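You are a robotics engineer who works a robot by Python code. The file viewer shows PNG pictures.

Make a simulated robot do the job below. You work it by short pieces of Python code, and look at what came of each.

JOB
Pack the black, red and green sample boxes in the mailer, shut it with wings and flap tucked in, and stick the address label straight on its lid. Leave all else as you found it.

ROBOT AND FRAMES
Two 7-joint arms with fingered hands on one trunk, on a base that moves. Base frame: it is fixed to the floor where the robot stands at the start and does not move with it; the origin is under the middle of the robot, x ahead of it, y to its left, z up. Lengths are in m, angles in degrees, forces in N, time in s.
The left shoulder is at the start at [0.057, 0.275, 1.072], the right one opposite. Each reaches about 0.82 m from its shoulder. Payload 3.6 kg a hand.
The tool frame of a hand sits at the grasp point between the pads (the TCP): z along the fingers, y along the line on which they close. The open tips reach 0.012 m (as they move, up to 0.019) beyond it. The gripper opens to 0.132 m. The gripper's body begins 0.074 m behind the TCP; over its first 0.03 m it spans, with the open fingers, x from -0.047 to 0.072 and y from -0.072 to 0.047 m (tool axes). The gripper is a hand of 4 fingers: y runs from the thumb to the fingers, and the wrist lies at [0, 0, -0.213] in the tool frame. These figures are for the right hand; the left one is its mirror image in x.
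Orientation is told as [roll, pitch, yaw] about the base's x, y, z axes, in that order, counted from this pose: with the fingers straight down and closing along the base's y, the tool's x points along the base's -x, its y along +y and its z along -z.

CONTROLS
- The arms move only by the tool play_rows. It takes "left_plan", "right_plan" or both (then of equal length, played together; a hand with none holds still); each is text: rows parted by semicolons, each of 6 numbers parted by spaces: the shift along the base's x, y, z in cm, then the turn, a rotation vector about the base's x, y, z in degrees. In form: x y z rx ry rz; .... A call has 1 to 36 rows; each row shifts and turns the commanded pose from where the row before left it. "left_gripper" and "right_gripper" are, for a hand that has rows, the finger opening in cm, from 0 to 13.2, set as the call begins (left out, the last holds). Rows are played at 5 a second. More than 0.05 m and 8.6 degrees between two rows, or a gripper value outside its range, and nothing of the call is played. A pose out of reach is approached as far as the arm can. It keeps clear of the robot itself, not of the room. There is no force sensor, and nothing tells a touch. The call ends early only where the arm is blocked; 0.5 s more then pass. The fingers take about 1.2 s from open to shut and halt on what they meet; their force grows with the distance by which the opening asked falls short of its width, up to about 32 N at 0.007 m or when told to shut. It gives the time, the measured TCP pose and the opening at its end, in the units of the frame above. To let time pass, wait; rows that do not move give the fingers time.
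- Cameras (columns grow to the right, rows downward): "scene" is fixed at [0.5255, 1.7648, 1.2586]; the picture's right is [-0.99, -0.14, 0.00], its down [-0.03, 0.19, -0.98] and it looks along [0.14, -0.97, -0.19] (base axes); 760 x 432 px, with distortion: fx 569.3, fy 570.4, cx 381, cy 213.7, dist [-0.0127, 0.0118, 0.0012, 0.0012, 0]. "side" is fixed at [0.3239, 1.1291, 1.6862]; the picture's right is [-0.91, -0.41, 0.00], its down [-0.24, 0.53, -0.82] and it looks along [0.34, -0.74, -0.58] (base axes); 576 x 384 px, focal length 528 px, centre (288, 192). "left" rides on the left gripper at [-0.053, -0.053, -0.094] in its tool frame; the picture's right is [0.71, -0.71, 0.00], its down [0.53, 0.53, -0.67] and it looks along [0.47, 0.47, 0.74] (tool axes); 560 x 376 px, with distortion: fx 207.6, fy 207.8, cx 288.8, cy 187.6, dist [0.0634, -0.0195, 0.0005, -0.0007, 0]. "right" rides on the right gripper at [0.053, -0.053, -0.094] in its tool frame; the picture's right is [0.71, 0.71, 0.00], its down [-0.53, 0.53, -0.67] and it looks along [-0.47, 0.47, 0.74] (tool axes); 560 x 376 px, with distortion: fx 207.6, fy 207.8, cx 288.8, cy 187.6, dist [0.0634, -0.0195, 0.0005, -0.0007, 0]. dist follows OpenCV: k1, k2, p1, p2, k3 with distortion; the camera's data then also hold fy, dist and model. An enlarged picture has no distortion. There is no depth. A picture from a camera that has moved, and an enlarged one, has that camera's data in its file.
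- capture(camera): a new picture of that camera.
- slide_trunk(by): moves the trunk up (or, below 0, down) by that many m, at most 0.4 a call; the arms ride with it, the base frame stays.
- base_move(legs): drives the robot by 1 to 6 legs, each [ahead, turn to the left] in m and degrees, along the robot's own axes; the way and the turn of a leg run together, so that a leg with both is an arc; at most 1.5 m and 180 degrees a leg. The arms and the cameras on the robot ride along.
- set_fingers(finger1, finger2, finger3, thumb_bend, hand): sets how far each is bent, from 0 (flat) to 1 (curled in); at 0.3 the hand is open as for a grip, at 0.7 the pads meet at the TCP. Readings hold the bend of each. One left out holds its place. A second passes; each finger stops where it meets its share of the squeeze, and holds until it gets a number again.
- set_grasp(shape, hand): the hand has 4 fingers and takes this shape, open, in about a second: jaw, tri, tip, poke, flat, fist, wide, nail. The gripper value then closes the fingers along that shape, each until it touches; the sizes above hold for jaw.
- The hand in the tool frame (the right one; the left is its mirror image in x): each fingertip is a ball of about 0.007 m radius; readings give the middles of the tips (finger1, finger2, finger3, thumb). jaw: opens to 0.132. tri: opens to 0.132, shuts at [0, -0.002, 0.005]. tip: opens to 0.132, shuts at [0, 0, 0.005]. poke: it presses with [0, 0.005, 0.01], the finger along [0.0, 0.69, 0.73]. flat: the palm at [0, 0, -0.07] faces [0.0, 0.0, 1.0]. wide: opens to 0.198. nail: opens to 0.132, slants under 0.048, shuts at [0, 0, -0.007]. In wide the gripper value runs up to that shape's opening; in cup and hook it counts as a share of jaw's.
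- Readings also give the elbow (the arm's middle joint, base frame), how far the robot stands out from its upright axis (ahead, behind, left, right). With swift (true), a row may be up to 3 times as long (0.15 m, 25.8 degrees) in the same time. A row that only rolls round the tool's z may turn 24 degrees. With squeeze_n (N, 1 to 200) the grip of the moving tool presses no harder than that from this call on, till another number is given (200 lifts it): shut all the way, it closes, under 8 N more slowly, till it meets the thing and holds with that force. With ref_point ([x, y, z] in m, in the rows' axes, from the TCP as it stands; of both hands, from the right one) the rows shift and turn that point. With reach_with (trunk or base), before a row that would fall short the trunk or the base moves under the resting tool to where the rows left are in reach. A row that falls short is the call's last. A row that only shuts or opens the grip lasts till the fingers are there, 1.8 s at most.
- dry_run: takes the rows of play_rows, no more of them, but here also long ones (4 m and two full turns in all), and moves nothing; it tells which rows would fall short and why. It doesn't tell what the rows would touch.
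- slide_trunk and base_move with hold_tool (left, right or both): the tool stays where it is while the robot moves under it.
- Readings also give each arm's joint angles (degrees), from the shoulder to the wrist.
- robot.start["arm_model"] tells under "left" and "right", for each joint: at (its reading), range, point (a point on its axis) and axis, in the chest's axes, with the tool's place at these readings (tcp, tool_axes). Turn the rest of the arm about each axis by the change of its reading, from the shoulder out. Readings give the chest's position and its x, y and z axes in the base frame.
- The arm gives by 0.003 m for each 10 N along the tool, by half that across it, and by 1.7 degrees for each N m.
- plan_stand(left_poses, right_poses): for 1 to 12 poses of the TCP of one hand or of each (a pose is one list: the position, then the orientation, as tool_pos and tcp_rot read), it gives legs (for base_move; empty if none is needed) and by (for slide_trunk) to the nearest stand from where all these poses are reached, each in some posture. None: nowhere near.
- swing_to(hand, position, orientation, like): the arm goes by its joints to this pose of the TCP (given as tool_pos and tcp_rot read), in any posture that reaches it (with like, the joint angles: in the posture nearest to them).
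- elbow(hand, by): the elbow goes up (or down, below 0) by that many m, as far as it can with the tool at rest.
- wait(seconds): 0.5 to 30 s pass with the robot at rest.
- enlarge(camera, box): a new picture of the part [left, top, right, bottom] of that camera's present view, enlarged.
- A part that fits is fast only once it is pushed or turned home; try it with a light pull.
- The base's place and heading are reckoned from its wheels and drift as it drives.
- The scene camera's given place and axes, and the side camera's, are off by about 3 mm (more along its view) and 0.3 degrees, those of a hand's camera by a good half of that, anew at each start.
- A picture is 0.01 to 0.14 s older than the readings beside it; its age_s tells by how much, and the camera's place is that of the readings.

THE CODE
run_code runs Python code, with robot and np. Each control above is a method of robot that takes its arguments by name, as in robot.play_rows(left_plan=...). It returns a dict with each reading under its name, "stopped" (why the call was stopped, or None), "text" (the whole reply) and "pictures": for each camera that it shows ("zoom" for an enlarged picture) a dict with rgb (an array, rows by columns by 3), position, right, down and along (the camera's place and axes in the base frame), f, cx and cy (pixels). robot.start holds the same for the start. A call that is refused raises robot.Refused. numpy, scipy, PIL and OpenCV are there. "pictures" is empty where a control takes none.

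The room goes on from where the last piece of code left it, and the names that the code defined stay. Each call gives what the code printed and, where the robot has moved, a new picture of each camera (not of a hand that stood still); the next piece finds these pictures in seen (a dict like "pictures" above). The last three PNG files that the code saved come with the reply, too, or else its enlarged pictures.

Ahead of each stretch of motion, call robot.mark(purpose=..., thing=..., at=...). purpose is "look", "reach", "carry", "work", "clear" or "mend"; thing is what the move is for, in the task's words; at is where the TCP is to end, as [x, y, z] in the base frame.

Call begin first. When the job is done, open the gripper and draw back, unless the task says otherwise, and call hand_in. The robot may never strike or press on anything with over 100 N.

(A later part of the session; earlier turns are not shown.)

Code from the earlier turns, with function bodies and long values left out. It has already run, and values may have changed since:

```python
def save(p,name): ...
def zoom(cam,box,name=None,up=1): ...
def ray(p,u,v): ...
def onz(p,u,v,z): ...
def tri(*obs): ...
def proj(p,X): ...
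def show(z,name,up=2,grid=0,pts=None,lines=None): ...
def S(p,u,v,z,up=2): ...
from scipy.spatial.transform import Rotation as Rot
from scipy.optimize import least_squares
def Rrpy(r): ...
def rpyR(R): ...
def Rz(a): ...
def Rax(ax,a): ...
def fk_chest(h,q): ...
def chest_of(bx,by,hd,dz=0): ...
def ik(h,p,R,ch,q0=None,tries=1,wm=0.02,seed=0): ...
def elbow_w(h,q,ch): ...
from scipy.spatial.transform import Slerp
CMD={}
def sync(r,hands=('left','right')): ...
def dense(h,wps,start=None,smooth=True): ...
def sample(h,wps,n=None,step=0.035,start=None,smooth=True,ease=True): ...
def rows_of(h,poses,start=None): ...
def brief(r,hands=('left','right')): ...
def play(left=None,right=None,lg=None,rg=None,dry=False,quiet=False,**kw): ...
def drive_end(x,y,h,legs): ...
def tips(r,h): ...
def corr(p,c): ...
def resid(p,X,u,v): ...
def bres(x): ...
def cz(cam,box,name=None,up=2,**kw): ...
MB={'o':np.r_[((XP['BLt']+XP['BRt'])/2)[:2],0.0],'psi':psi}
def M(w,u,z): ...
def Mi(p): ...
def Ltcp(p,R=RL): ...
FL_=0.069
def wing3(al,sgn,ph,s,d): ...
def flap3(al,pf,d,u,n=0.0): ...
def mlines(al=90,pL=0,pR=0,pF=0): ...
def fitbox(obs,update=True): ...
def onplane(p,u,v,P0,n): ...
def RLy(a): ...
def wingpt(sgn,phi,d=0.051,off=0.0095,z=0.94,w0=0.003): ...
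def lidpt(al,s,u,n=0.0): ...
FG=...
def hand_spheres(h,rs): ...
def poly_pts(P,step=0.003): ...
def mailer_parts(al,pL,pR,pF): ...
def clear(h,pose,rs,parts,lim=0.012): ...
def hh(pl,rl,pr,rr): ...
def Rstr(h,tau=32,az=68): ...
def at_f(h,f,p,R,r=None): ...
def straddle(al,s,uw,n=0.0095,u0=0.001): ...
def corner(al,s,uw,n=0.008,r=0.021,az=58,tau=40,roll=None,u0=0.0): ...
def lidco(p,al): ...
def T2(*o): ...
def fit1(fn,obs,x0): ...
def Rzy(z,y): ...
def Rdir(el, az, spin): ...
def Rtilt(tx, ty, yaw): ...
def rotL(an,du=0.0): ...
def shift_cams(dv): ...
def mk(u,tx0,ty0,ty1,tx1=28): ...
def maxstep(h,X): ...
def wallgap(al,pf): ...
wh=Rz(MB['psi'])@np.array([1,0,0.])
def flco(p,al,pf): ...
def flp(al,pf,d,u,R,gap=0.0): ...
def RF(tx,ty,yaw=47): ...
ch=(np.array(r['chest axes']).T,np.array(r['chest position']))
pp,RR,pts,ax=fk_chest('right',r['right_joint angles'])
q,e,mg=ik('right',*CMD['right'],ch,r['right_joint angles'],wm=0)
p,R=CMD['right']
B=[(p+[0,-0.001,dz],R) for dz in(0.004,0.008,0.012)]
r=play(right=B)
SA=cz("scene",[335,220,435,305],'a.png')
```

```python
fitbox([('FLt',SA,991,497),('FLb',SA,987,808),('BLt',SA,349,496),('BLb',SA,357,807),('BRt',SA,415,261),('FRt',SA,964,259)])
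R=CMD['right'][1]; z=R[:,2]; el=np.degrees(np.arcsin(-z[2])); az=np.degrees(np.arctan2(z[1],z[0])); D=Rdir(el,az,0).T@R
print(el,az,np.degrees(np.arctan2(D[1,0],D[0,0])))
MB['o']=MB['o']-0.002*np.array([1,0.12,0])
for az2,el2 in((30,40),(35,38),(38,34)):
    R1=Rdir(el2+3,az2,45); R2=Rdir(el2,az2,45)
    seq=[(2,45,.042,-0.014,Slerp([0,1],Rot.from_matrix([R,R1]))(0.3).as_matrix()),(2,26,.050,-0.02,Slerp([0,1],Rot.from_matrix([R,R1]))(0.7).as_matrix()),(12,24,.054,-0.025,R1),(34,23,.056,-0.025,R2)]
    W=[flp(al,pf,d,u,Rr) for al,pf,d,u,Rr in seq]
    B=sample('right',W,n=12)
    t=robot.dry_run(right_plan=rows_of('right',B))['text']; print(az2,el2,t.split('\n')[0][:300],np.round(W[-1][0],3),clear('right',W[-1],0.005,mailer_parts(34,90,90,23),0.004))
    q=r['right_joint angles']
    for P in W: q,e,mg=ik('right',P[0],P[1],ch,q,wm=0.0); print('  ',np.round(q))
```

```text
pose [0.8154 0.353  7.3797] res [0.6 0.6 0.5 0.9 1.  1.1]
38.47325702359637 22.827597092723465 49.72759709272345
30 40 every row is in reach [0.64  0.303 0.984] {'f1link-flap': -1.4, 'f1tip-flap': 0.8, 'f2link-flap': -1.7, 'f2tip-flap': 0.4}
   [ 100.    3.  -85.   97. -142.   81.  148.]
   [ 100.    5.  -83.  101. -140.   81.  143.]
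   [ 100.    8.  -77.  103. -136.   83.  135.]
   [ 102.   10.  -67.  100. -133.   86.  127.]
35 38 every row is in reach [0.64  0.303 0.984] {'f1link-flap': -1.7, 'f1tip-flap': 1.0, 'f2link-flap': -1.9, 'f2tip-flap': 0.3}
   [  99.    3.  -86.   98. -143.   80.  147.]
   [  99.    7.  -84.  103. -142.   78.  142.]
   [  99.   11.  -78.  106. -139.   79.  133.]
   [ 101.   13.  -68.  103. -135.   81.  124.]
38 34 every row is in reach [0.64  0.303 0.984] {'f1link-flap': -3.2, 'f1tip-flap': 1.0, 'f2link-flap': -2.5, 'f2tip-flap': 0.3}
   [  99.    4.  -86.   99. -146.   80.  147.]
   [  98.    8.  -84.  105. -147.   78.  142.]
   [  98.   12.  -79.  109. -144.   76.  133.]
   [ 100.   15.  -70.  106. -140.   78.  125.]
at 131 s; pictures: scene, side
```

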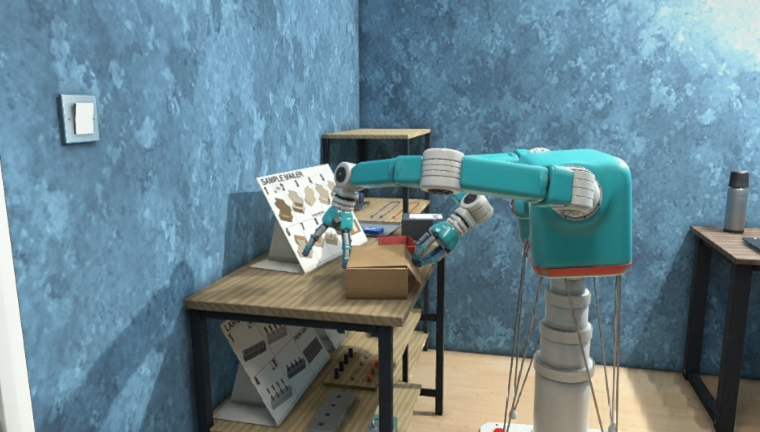

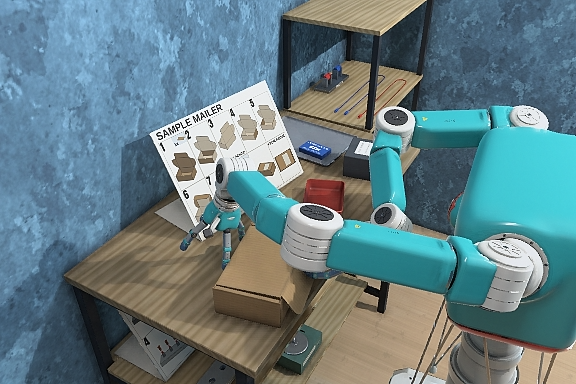

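```python
R1=Rdir(39,27,45); R2=Rdir(36,27,45)
sl=Slerp([0,1],Rot.from_matrix([R,R1]))
seq=[(2,45,.038,-0.012,sl(0.3).as_matrix()),(2,26,.046,-0.014,sl(0.7).as_matrix()),(12,24,.052,-0.016,R1),(34,23,.055,-0.018,R2)]
W=[flp(al,pf,d,u,Rr) for al,pf,d,u,Rr in seq]
B=sample('right',W,n=10)
t=robot.dry_run(right_plan=rows_of('right',B))['text']; print(t.split('\n')[0][:300])
if t.startswith('every row'):
    robot.mark(purpose="mend",thing="mailer lid and flap",at=[float(x) for x in np.round(B[-1][0],3)])
    r=play(right=B,rg=0.4)
    SA=cz("scene",[335,200,445,305],'a.png')
    SB=cz("side",[190,190,340,340],'b.png')
    RA=cz("right",[100,0,460,240],'c.png')
    for h in('left','right'): print(h,[np.round(Mi(t),4) for t in tips(r,h)])
    print(r['right_fingertips'])
```

```text
every row is in reach
stopped: None t 133.9 base [0.2204, 0.1316, -0.1] chest [0.2347, 0.1325, 1.0492]
  right [0.64, 0.3086, 0.9827] [-44.0, -34.7, 86.5] gap 0.0034 q [109.8, 10.0, -75.3, 100.1, -133.0, 82.1, 137.4] elb [0.5671, -0.043, 1.1372] err mm [ 0.2 -2.  -1.2]
left [array([0.0106, 0.0331, 0.8614]), array([ 0.0105, -0.0692,  0.86  ]), array([ 0.1083, -0.0692,  0.8917]), array([0.1079, 0.0343, 0.8918])]
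right [array([-0.174 , -0.0277,  0.9741]), array([-0.1788, -0.0145,  0.9736]), array([-0.1716, -0.0129,  0.9845]), array([-0.1686, -0.0252,  0.9852])]
[[0.0093, -0.0006, 0.0061], [-0.0003, 0.0096, 0.0064], [-0.0089, -0.0003, 0.0058], [0.0002, -0.0091, 0.0044]]
at 134 s; pictures: scene, right, side, a.png, b.png, c.png
```

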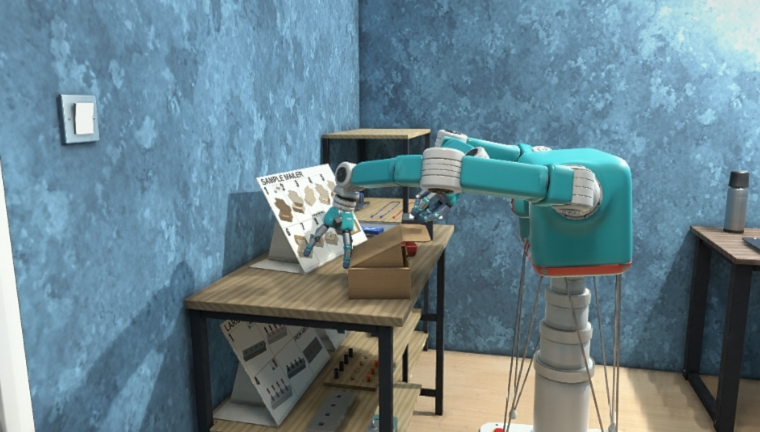

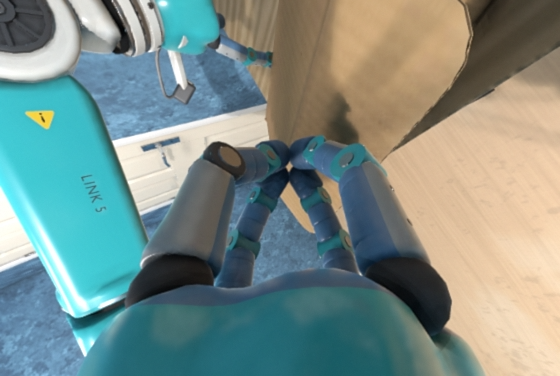

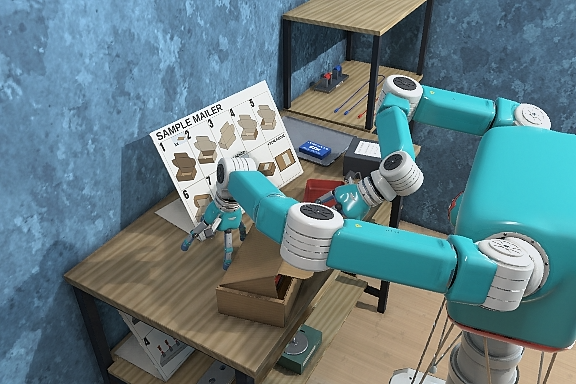

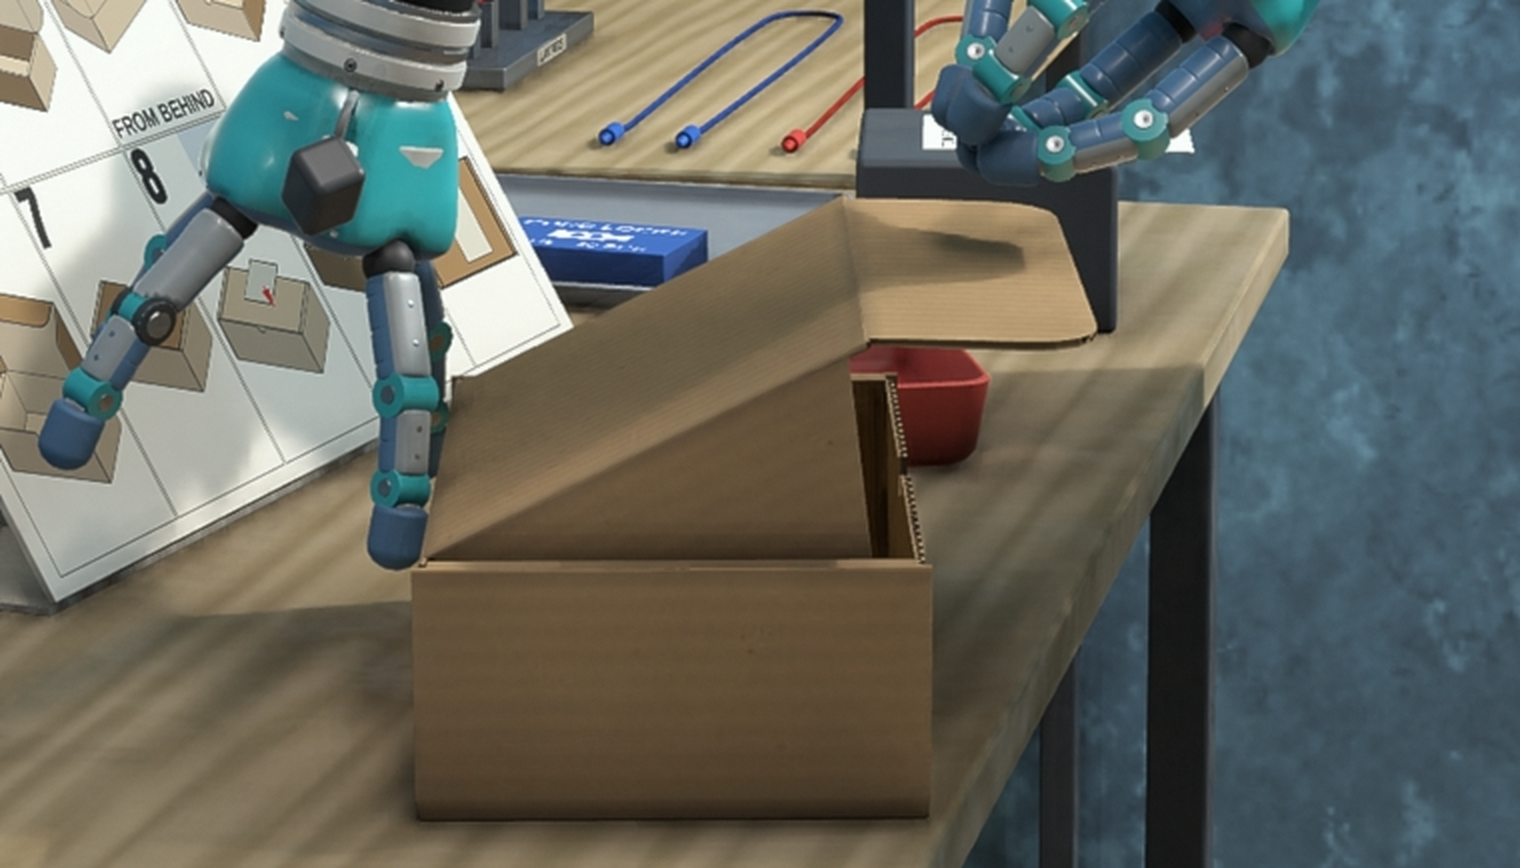

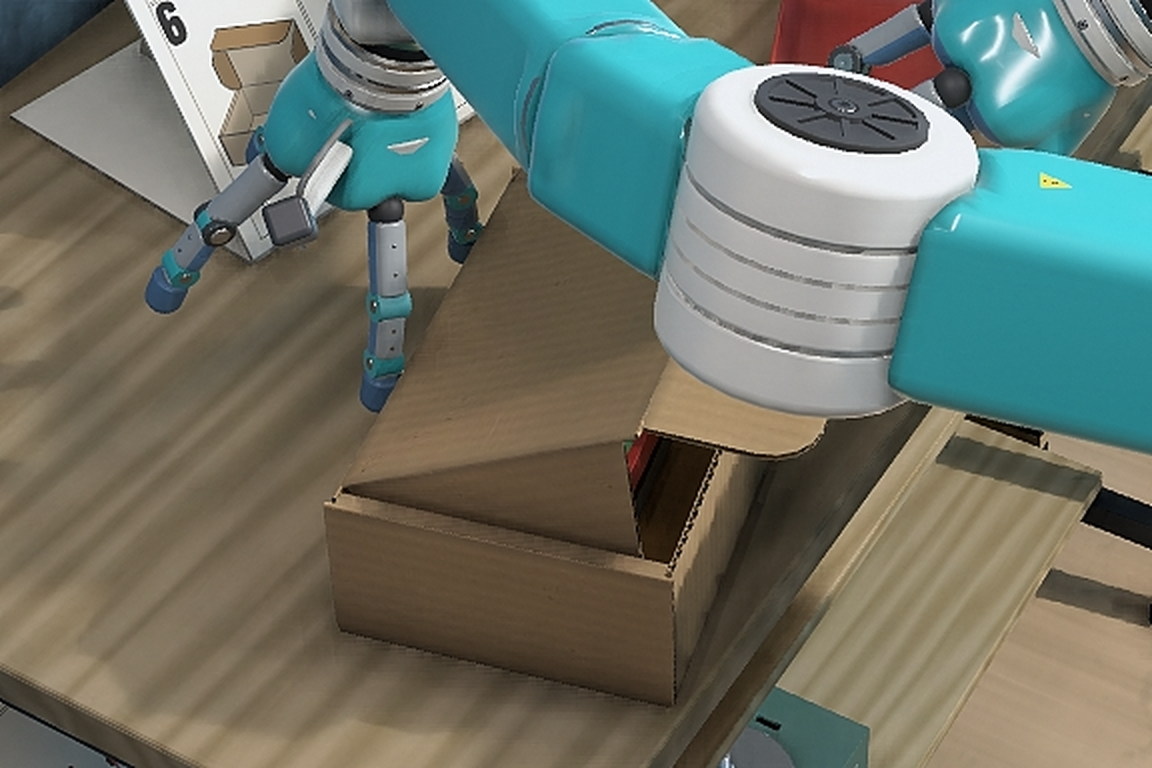

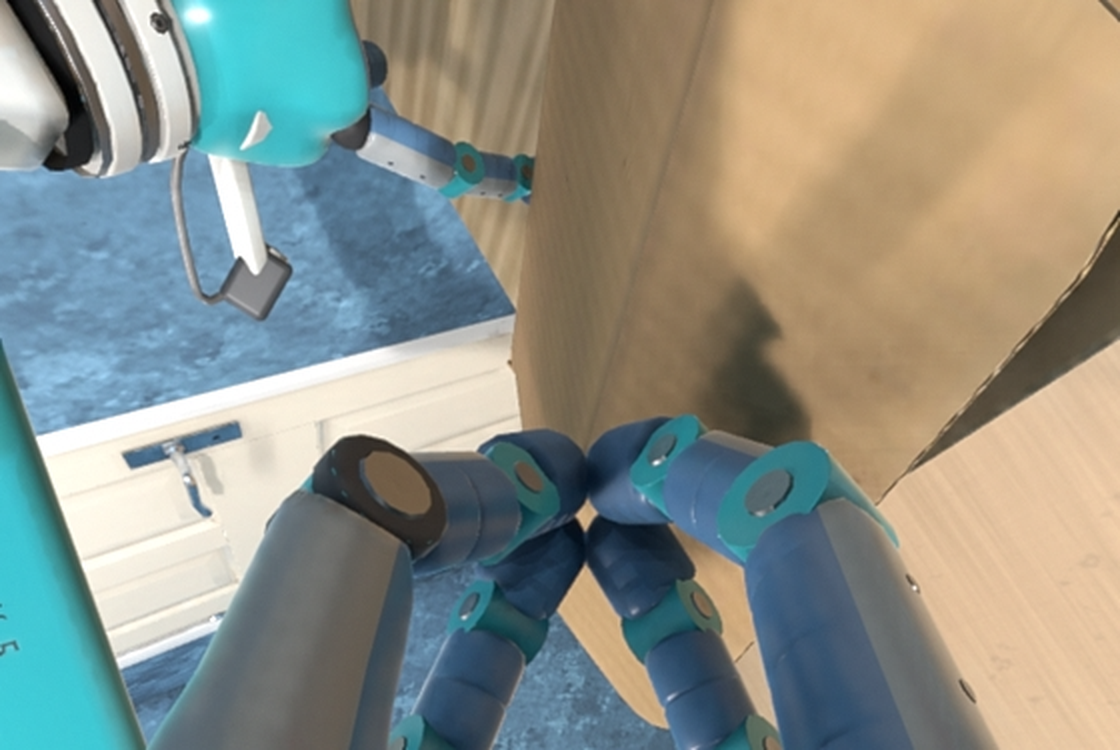

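```python
fitbox([('FLt',SA,931,569),('FLb',SA,928,817),('BLt',SA,412,569),('BLb',SA,418,817),('BRt',SA,454,377),('FRt',SA,897,375),('BLt',SB,325,502),('BLb',SB,338,629),('FLt',SB,674,577),('FLb',SB,674,703)])
x=fit1(None,[(lambda x:lidpt(x[0],x[2],.102,.0012),SA,868,341),(lambda x:lidpt(x[0],x[2],.102,.0012),SB,644,428),(lambda x:lidpt(x[0],x[2],-.102,.0012),SA,846,196),(lambda x:flap3(x[0],x[1],x[3],.084,0.0012),SA,1095,331),(lambda x:flap3(x[0],x[1],x[3],-.084,0.0012),SA,1056,216)],[26,26,.146,.069])
AL,PF=x[0],x[1]
for uu in(-0.02,): print(Mi(flap3(AL,PF,FL_,uu,0)))
L=mlines(AL,90,90,PF); show(SA,'a.png',lines=L); show(RA,'b.png',lines=L)
from scipy.optimize import fsolve
RT=0.009; RB=0.0083
def tipsT(R,r=RT): return np.array([[r,0,.0058],[0,r,.0058],[-r,0,.0058],[0,-r,.0048]])@R.T
def edge_pose(al,pf,u,R,dmax=0.0605,back=0.0,dz=0.0):
    C=flap3(al,pf,0,0,0); ed=flap3(al,pf,1,0,0)-C; en=flap3(al,pf,0,0,1)-C; eu=np.cross(en,ed); eu*=np.sign(eu@(M(0,1,0)-M(0,0,0)))
    T=tipsT(R); T2d=np.c_[T@ed,T@en]
    def dist(q): return np.hypot(np.maximum(q[:,0]-FL_,0),np.maximum(abs(q[:,1])-0.00125,0))-RB
    def F(x): d=dist(T2d+x); return [min(d[0],d[1]),min(d[2],d[3])]
    g=-(R[:,2]@np.c_[ed,en]); x0=np.array([FL_,0])+0.012*g/np.linalg.norm(g)
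    s=least_squares(lambda x:np.r_[np.array(F(x))*1000,(x-x0)*20],x0); x=s.x
    p=C+x[0]*ed+x[1]*en+u*eu
    return (p+back*wh+[0,0,dz],R),T2d+x
wh=Rz(MB['psi'])@np.array([1,0,0.])
seq=[(AL,PF,33,35),(30,36,31,34),(34,48,28,33),(37,62,24,31),(38.5,78,20,29),(38.5,92,18,28),(38,106,18,27)]
W=[]
for al,pf,el,az in seq:
    P,T=edge_pose(al,pf,-0.016,Rdir(el,az,42)); W.append(P)
    print(al,pf,np.round(P[0],4),'wr',np.round(P[0]-.213*P[1][:,2],3),np.round(T*1000,1).tolist(),{k:v for k,v in clear('right',P,RT,mailer_parts(al,90,90,pf),0.012).items() if 'flap' not in k or 'link' in k and v<1})
pre=(W[0][0]-0.006*wh,W[0][1])
via=(W[0][0]+[-0.004,0,0.03],W[0][1])
B0=sample('right',[via,pre],n=5)
B=B0+sample('right',W,n=12,start=pre)
print(robot.dry_run(right_plan=rows_of('right',B))['text'].split('\n')[0])
```

```text
pose [0.8094 0.3528 8.1523] res [0.7 0.3 0.4 0.2 1.2 0.9 0.6 1.6 0.9 0.7]
[25.8514 28.1792  0.1465  0.0664] [0.8 1.3 0.5 0.8 0.8]
[-0.2012 -0.02    0.9363]
25.85135477019544 28.17924354467792 [0.5999 0.3067 0.9423] wr [0.454 0.204 1.058] [[77.3, -1.9], [83.4, -2.2], [77.1, 8.2], [71.7, 9.1]] {}
30 36 [0.6051 0.3074 0.947 ] wr [0.454 0.205 1.057] [[77.3, -1.6], [83.2, -1.6], [76.5, 8.7], [71.3, 9.2]] {}
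34 48 [0.6121 0.3084 0.9457] wr [0.454 0.206 1.046] [[77.3, -0.8], [82.9, -0.1], [75.2, 9.6], [70.3, 9.5]] {}
37 62 [0.6208 0.3097 0.9388] wr [0.454 0.209 1.025] [[77.3, 0.2], [82.3, 1.8], [73.3, 10.5], [68.9, 9.5]] {}
38.5 78 [0.632  0.3113 0.9265] wr [0.457 0.214 0.999] [[77.3, 1.9], [81.3, 4.5], [70.8, 11.3], [67.2, 9.5]] {}
38.5 92 [0.6435 0.3129 0.9149] wr [0.465 0.218 0.981] [[76.7, 4.2], [79.9, 7.5], [68.2, 11.9], [65.2, 9.5]] {}
38 106 [0.657  0.3149 0.9065] wr [0.477 0.223 0.972] [[74.7, 7.3], [76.9, 11.1], [64.3, 12.3], [62.2, 9.5]] {}
every row is in reach
at 134 s; pictures: scene, side, a.png, b.png
```

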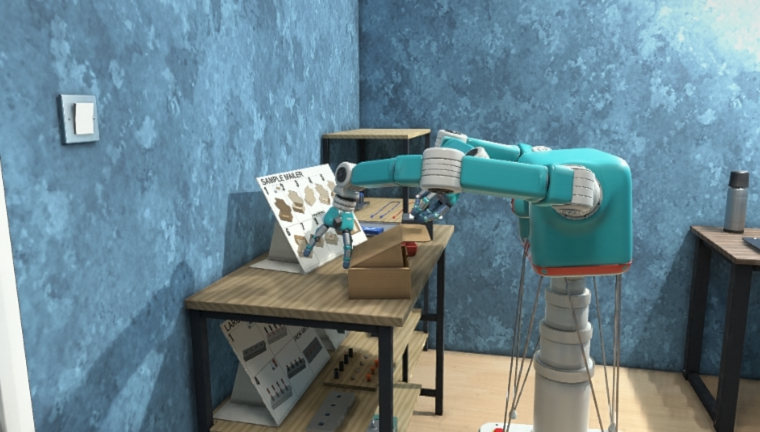

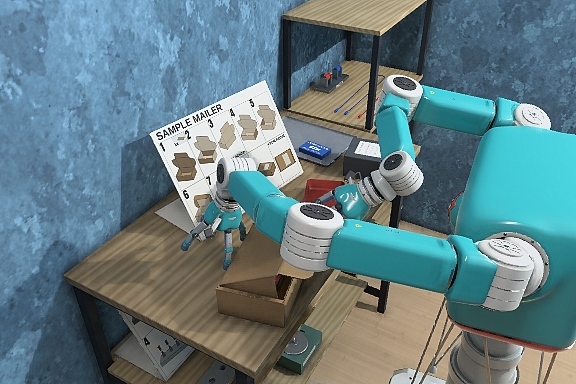

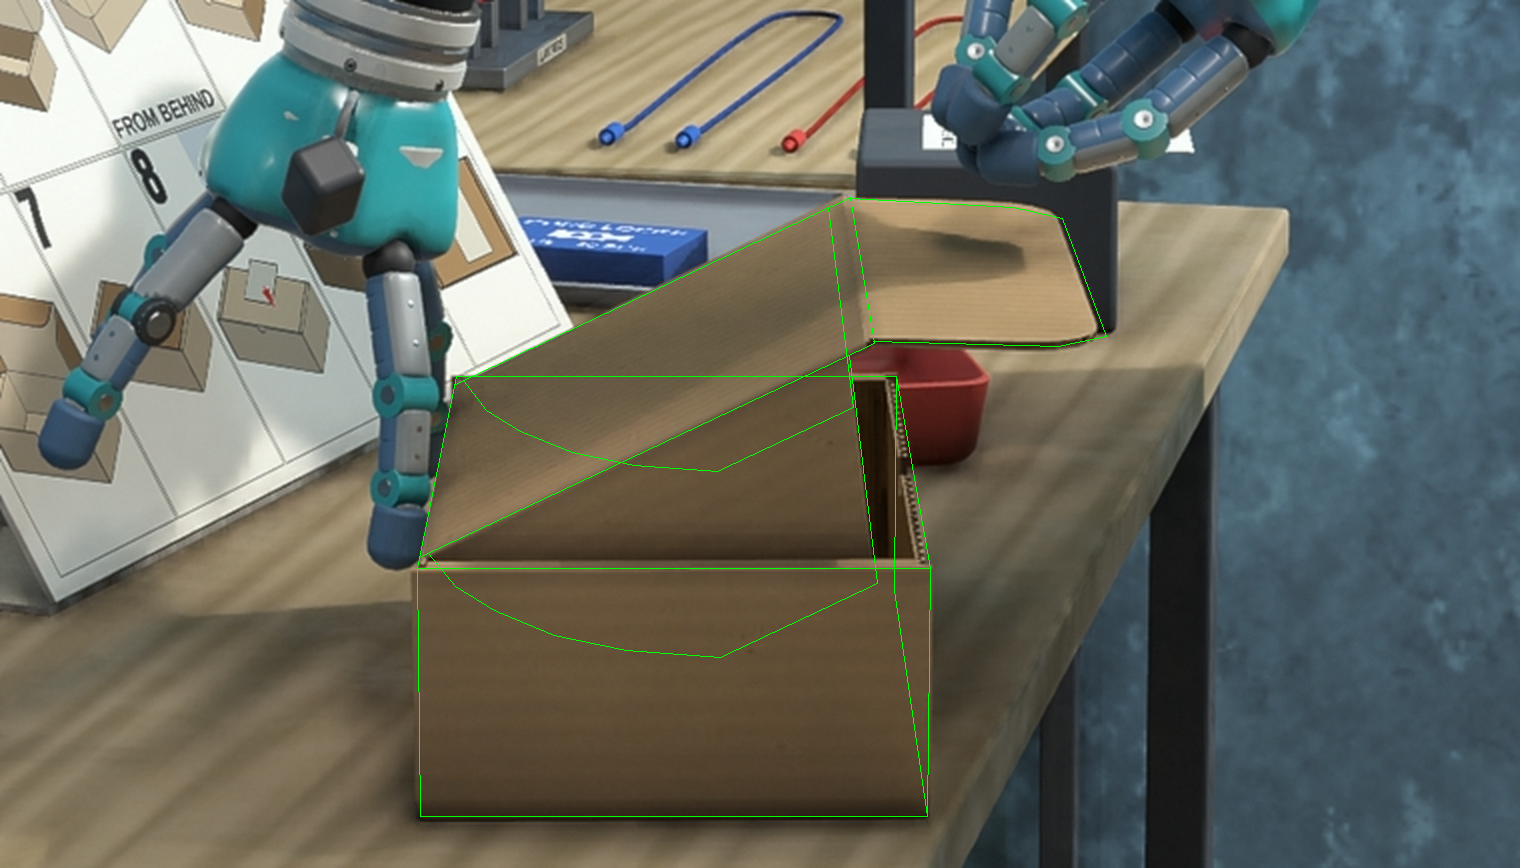

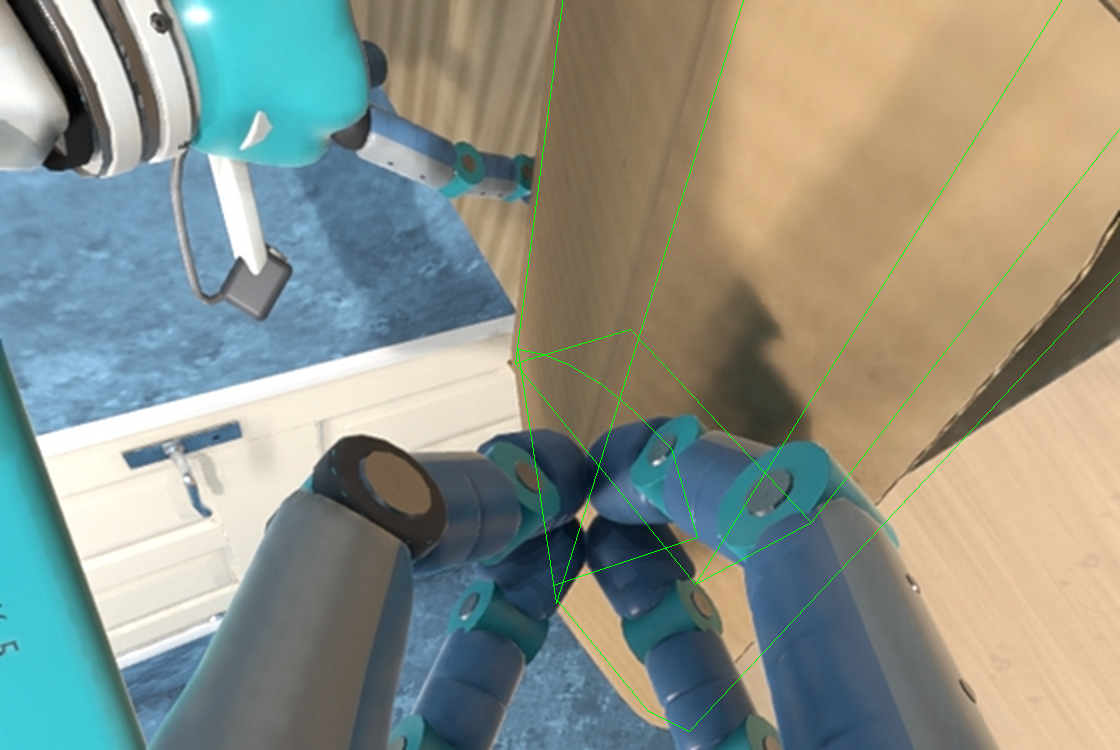

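```python
FL_=0.0667; LL=0.1462
seq=[(AL,PF,33,35,-.002),(30,36,31,34,-.001),(34,48,28,33,0),(37,62,24,31,0),(38.5,78,20,29,0),(38.5,92,18,28,0),(38,106,18,27,0)]
W=[edge_pose(al,pf,-0.016,Rdir(el,az,42),dz=dz)[0] for al,pf,el,az,dz in seq]
pre=(W[0][0]-0.005*wh,W[0][1])
via=(W[0][0]+[-0.002,0,0.03],Slerp([0,1],Rot.from_matrix([CMD['right'][1],W[0][1]]))(0.7).as_matrix())
B0=sample('right',[via,pre],n=5)
for b in B0: print(np.round(b[0],4),clear('right',b,RT,mailer_parts(AL,90,90,PF),0.01))
t=robot.dry_run(right_plan=rows_of('right',B0))['text']; print(t.split('\n')[0][:300])
if t.startswith('every row'):
    robot.mark(purpose="reach",thing="mailer flap",at=[float(x) for x in np.round(B0[-1][0],3)])
    r=play(right=B0)
    print([np.round(flco(t,AL,PF),4) for t in tips(r,'right')])
    L=mlines(AL,90,90,PF)
    SA=cz("scene",[385,205,445,265],'a.png',lines=L)
    RA=cz("right",[200,80,400,220],'c.png',lines=L)
```

```text
[0.6252 0.3094 0.9826] {}
[0.6084 0.3079 0.9772] {}
[0.6004 0.307  0.9683] {}
[0.5984 0.3065 0.9534] {'f1link-flap': 8.8, 'f1tip-flap': 6.6}
[0.598  0.3064 0.94  ] {'f1link-flap': 6.9, 'f1tip-flap': 4.5, 'f3link-flap': 9.3, 'f3tip-flap': 5.4, 'thlink-flap': 3.6, 'thtip-flap': 0.6}
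every row is in reach
stopped: None t 135.3 base [0.2204, 0.1316, -0.1] chest [0.236, 0.1331, 1.0468]
  right [0.5968, 0.3063, 0.9374] [-48.8, -34.2, 98.9] gap 0.0034 q [106.9, 10.4, -81.5, 111.4, -142.9, 80.2, 141.1] elb [0.5701, -0.0533, 1.1185] err mm [-1.2 -0.1 -2.6]
[array([ 0.0807, -0.0216, -0.0063]), array([ 0.0874, -0.0093, -0.0071]), array([ 0.0809, -0.0065,  0.004 ]), array([ 0.076 , -0.0182,  0.0049])]
at 135 s; pictures: scene, right, side, a.png, c.png
```

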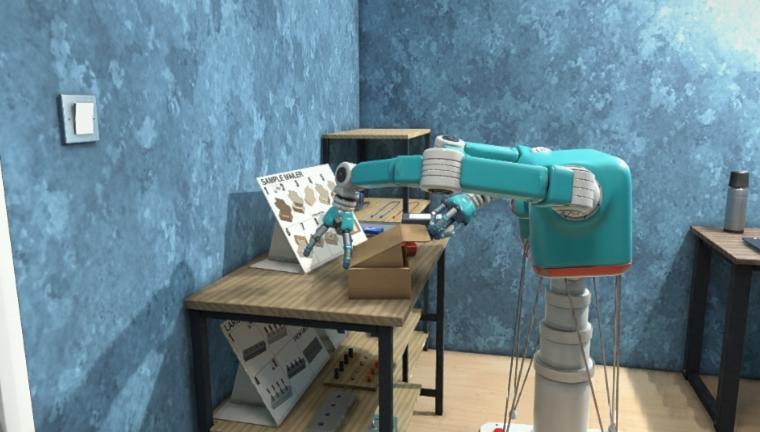

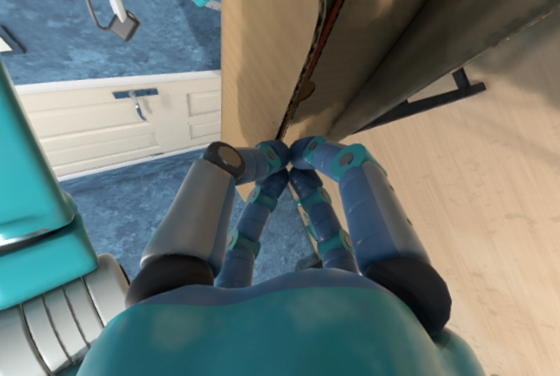

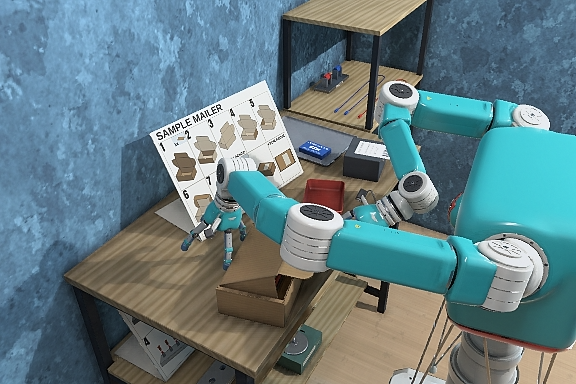

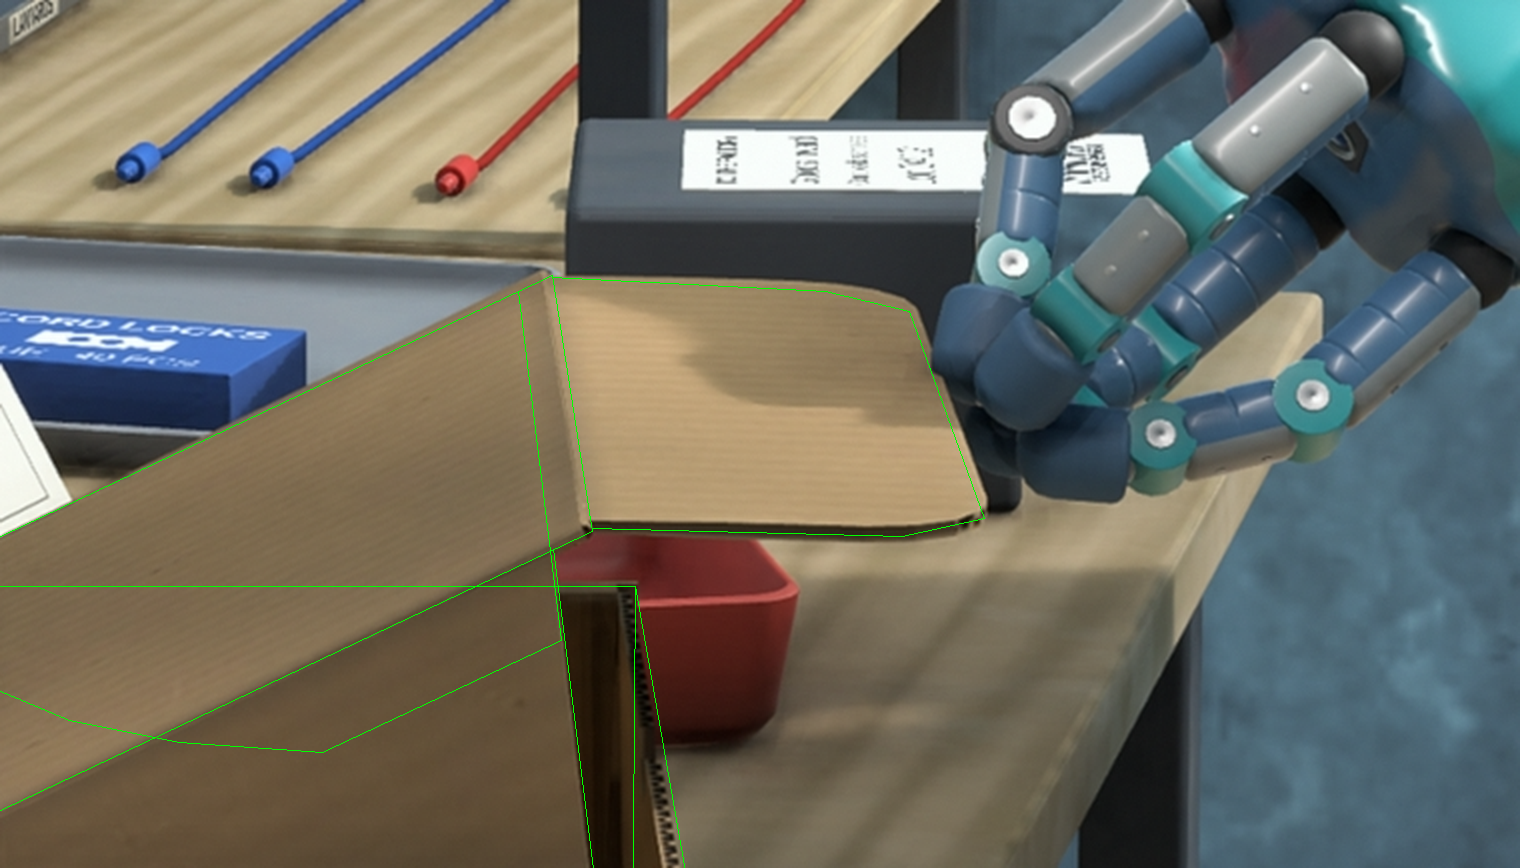

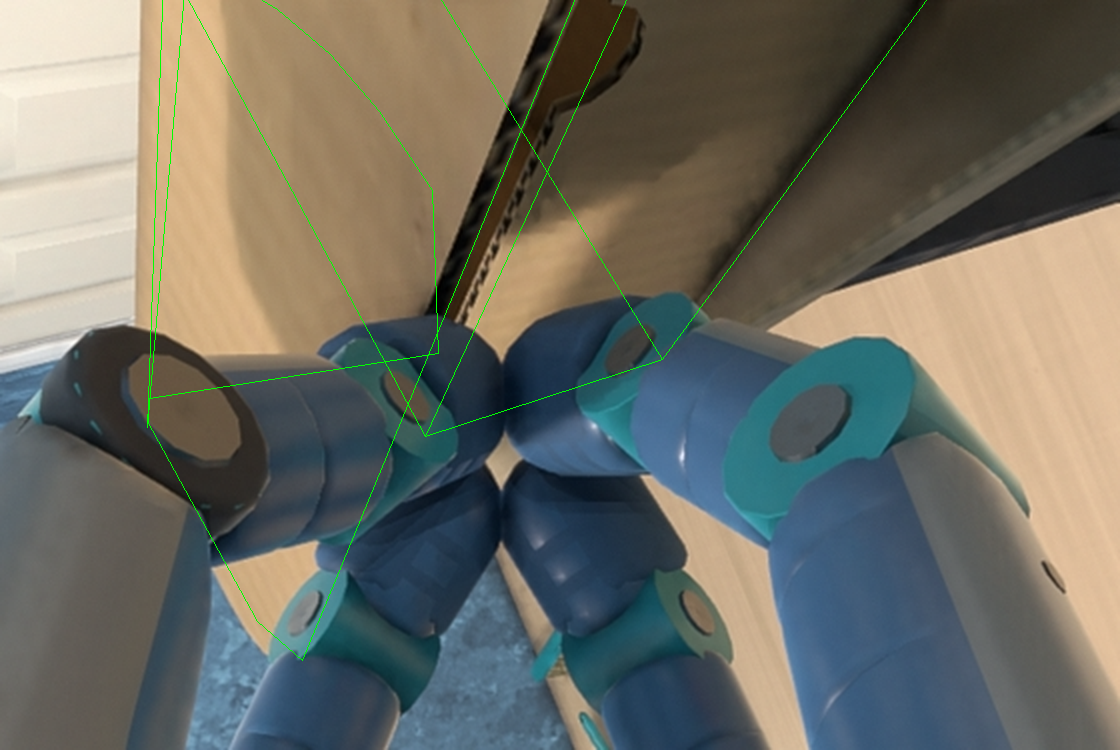

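```python
seq=[(AL,PF,33,35,.0025,-.003),(30,36,31,34,.0015,0),(34,48,28,33,.001,.001),(37,64,24,31,.001,.002)]
W=[edge_pose(al,pf,-0.016,Rdir(el,az,42),dz=dz,back=bk)[0] for al,pf,el,az,dz,bk in seq]
B=[W[0]]+sample('right',W[1:],n=7,start=W[0])
robot.mark(purpose="work",thing="mailer flap",at=[float(x) for x in np.round(B[-1][0],3)])
r=play(right=B)
L=mlines(37,90,90,64)
SA=cz("scene",[335,200,445,305],'a.png',lines=L)
Z1=cz("scene",[385,205,445,265],'b.png')
RA=cz("right",[200,80,400,220],'c.png')
print([np.round(flco(t,37,64),4) for t in tips(r,'right')])
```

```text
stopped: None t 137.4 base [0.2204, 0.1316, -0.1] chest [0.2354, 0.1331, 1.0466]
  right [0.6269, 0.3116, 0.9389] [-58.9, -37.4, 100.9] gap 0.0034 q [106.2, 8.6, -85.9, 108.1, -153.6, 82.3, 146.5] elb [0.5709, -0.0434, 1.1098] err mm [0.4 1.1 0.7]
[array([ 0.0714, -0.0205,  0.0007]), array([ 0.077 , -0.0077,  0.0021]), array([ 0.0674, -0.006 ,  0.0109]), array([ 0.0634, -0.0181,  0.0101])]
at 137 s; pictures: scene, right, side, a.png, b.png, c.png
```

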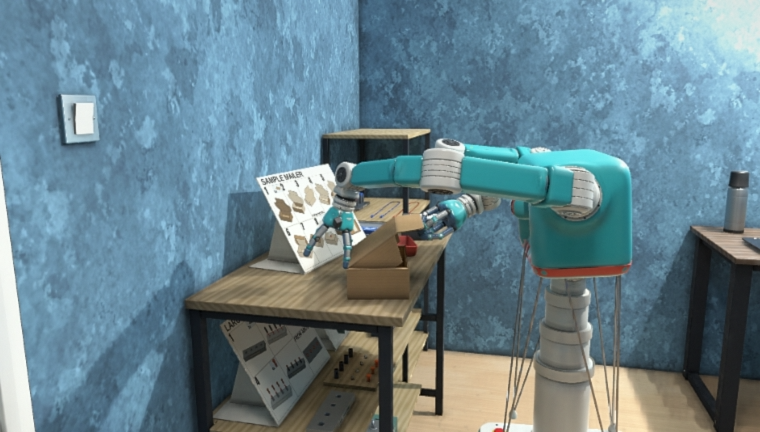

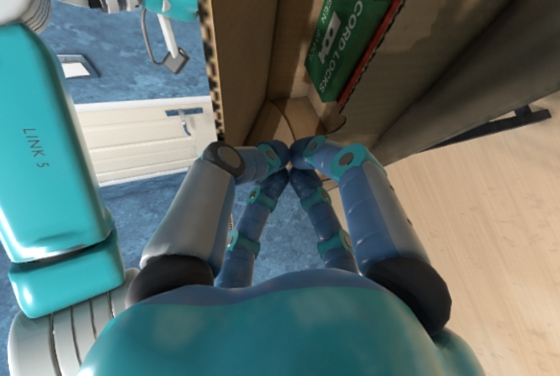

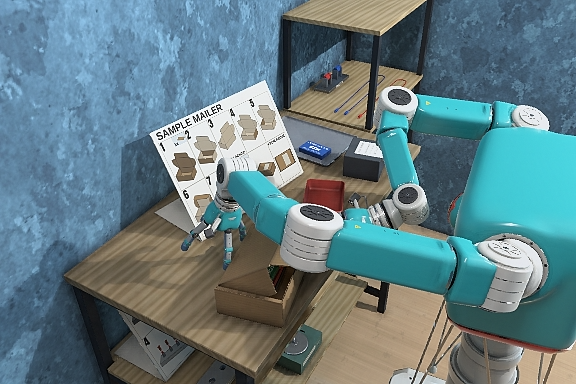

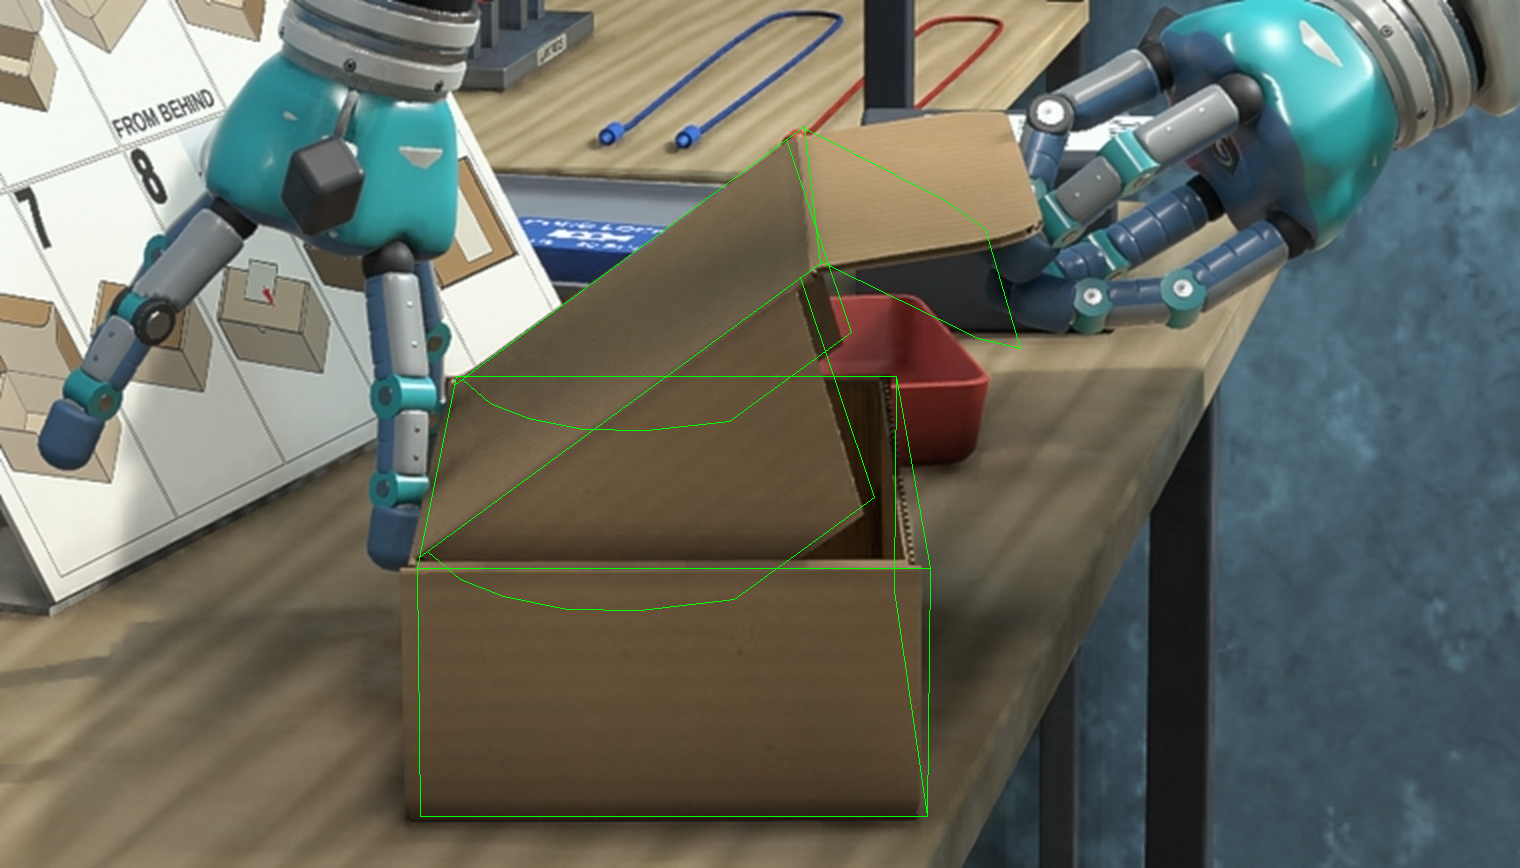

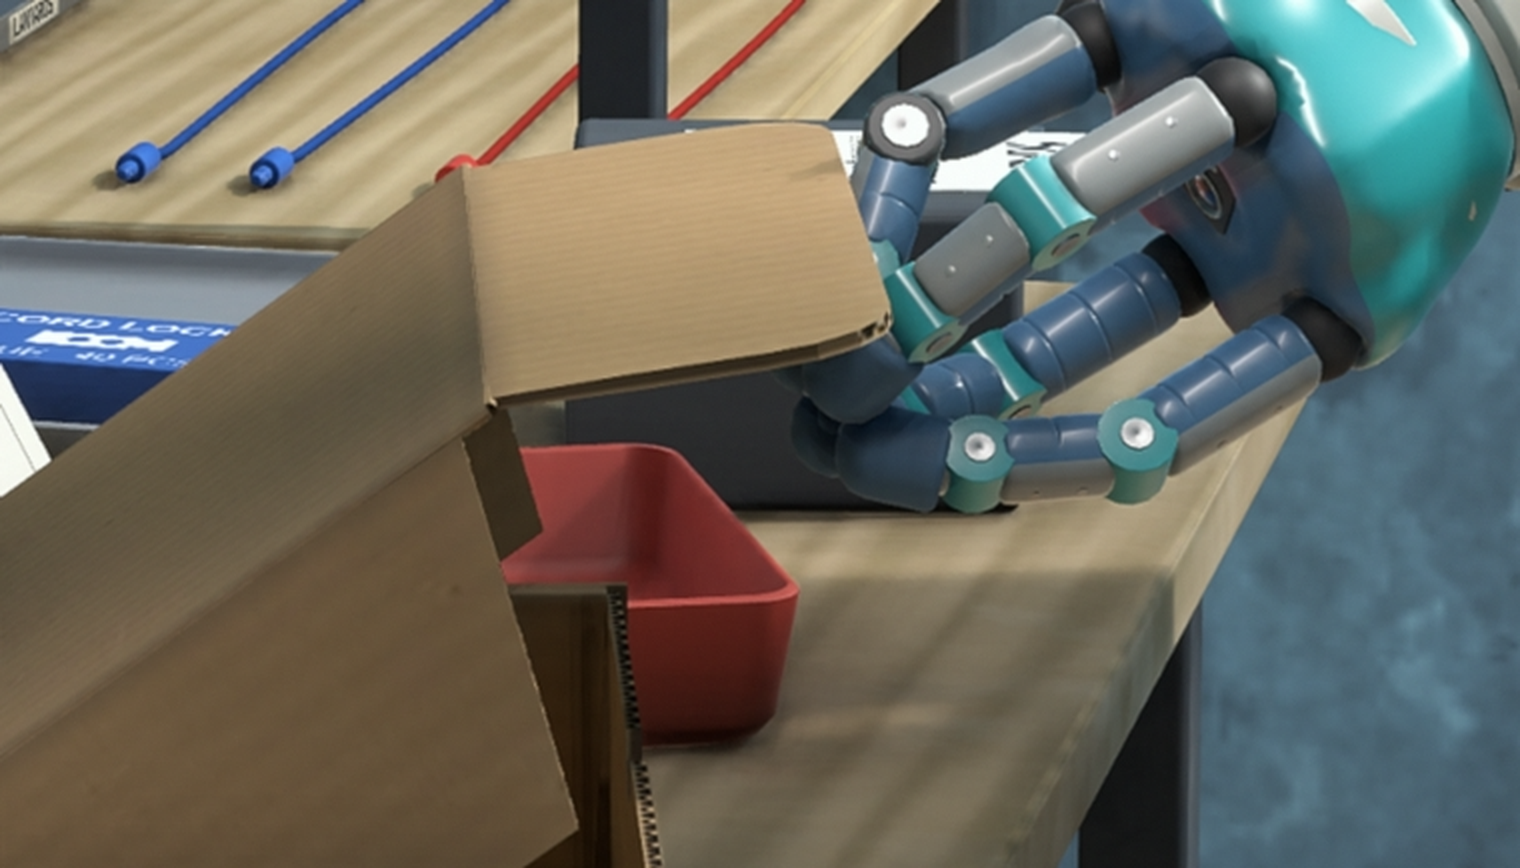

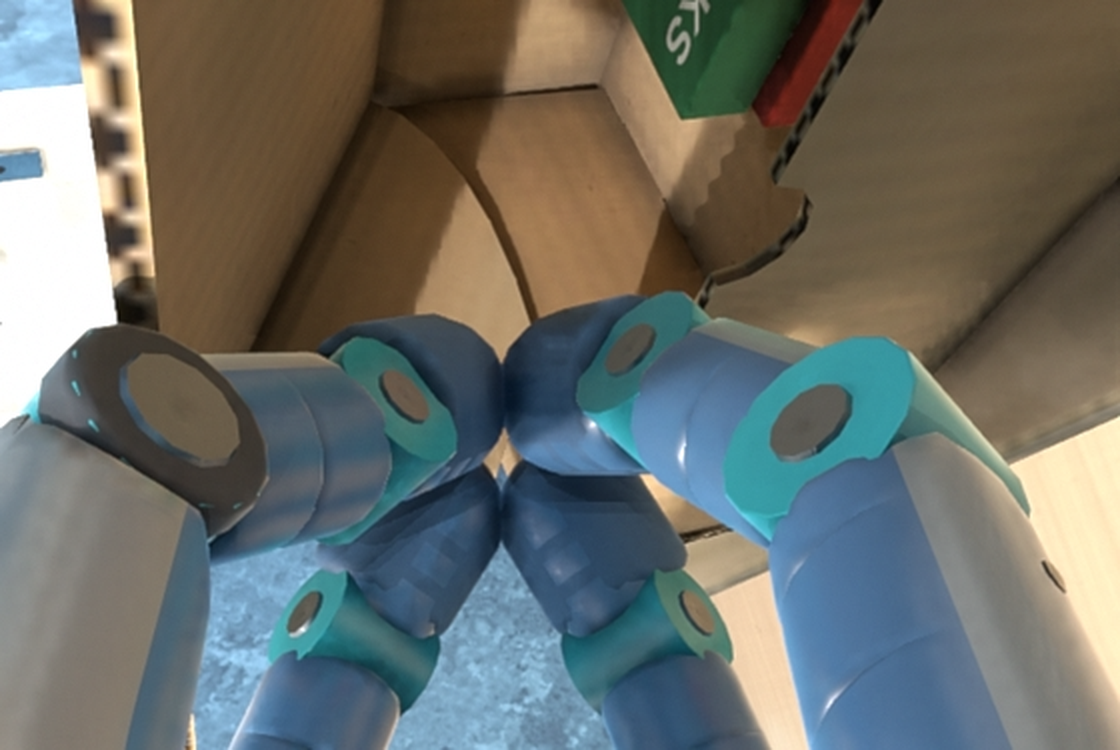

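```python
fitbox([('FLt',SA,921,569),('FLb',SA,917,817),('BLt',SA,401,569),('BLb',SA,407,817),('BRt',SA,447,377),('FRt',SA,890,376)])
x=fit1(None,[(lambda x:lidpt(x[0],LL,.102,0),Z1,492,404),(lambda x:lidpt(x[0],LL,-.102,.0012),Z1,466,167),(lambda x:flap3(x[0],x[1],FL_,.084,0.0012),Z1,890,312),(lambda x:flap3(x[0],x[1],FL_,-.084,0.0012),Z1,830,133)],[36,28])
AL,PF=x; wh=Rz(MB['psi'])@np.array([1,0,0.])
print(FG)
def chain(f,r=RT):
    d={'f1':[1,0],'f2':[0,1],'f3':[-1,0],'th':[0,-1]}[f]
    g=[np.interp(r,FG[:,0],FG[:,k]) for k in range(1,5)]
    if f=='th': g[0]+=0.004
    return np.array([[d[0]*a,d[1]*a,b] for a,b in[[g[0],g[1]],[g[2],g[3]],[r,0.005]]])
Pm=(np.array(r['right_tool_pos']),Rrpy(r['right_tcp_rot']))
E=flap3(AL,PF,FL_,-0.018,0); print('edge',Mi(E))
C=Pm[0]+chain('th')@Pm[1].T; print([np.round(Mi(c),4) for c in C]); print((proj(Z1,C)+.5)*2-.5)
for el,az in((24,31),(33,35),(55,30),(62,30),(68,30),(62,20)):
    R=Rdir(el,az,42); o=[]
    for f in('th','f3'):
        c=(chain(f)@R.T)@Rz(MB['psi']); dd=np.diff(c,axis=0); o.append((f,np.round(np.degrees(np.arctan2(-dd[:,0],-dd[:,2])),0).tolist(),np.round(c[:,[0,2]]*1000).tolist()))
    print(el,az,o)
```

```text
pose [0.812  0.3529 7.8644] res [0.8 0.2 0.3 0.3 1.  0.6]
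[35.5784 27.2186] [0.8 1.2 0.8 0.7]
[[ 0.01    0.039  -0.028   0.021  -0.008 ]
 [ 0.022   0.046  -0.029   0.032  -0.006 ]
 [ 0.034   0.053  -0.03    0.043  -0.006 ]
 [ 0.048   0.06   -0.034   0.056  -0.007 ]
 [ 0.058   0.065  -0.037   0.065  -0.008 ]
 [ 0.073   0.0595 -0.0335  0.069  -0.007 ]]
edge [-0.1849 -0.018   0.9698]
[array([-0.1891, -0.0467,  0.9796]), array([-0.1843, -0.0287,  0.9565]), array([-0.1799, -0.0182,  0.943 ])]
[[865.8676 120.813 ]
 [843.9898 264.9954]
 [822.3415 350.2629]]
24 31 [('th', [-12.0, -18.0], [[-0.0, 41.0], [5.0, 18.0], [9.0, 4.0]]), ('f3', [-43.0, -42.0], [[-25.0, 35.0], [-8.0, 16.0], [4.0, 3.0]])]
33 35 [('th', [-1.0, -7.0], [[8.0, 42.0], [8.0, 17.0], [10.0, 3.0]]), ('f3', [-36.0, -36.0], [[-21.0, 37.0], [-6.0, 16.0], [4.0, 2.0]])]
55 30 [('th', [16.0, 10.0], [[20.0, 41.0], [13.0, 16.0], [10.0, -0.0]]), ('f3', [-16.0, -15.0], [[-6.0, 38.0], [1.0, 15.0], [5.0, -1.0]])]
62 30 [('th', [22.0, 17.0], [[25.0, 40.0], [15.0, 14.0], [10.0, -1.0]]), ('f3', [-9.0, -9.0], [[-2.0, 37.0], [2.0, 14.0], [5.0, -2.0]])]
68 30 [('th', [27.0, 22.0], [[29.0, 38.0], [16.0, 13.0], [10.0, -2.0]]), ('f3', [-4.0, -4.0], [[2.0, 36.0], [3.0, 13.0], [4.0, -2.0]])]
62 20 [('th', [18.0, 12.0], [[21.0, 40.0], [13.0, 14.0], [9.0, -1.0]]), ('f3', [-4.0, -3.0], [[4.0, 37.0], [5.0, 14.0], [6.0, -2.0]])]
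at 137 s; pictures: none, as the robot has not moved
```

```python
T=tips(r,'right')
Ls=[list(Pm[0]+chain(f)@Pm[1].T) for f in('th','f1','f2','f3')]
Z1=cz("scene",[408,205,448,245],'a.png',pts=T,lines=Ls)
Z2=cz("side",[330,180,400,240],'b.png',pts=T,lines=Ls)
RA=cz("right",[170,80,410,240],'c.png',pts=list(T),lines=Ls+[[flap3(AL,PF,FL_,u_,0) for u_ in(-0.07,-0.018,0.08)]])
```

```text
at 137 s; pictures: a.png, b.png, c.png
```

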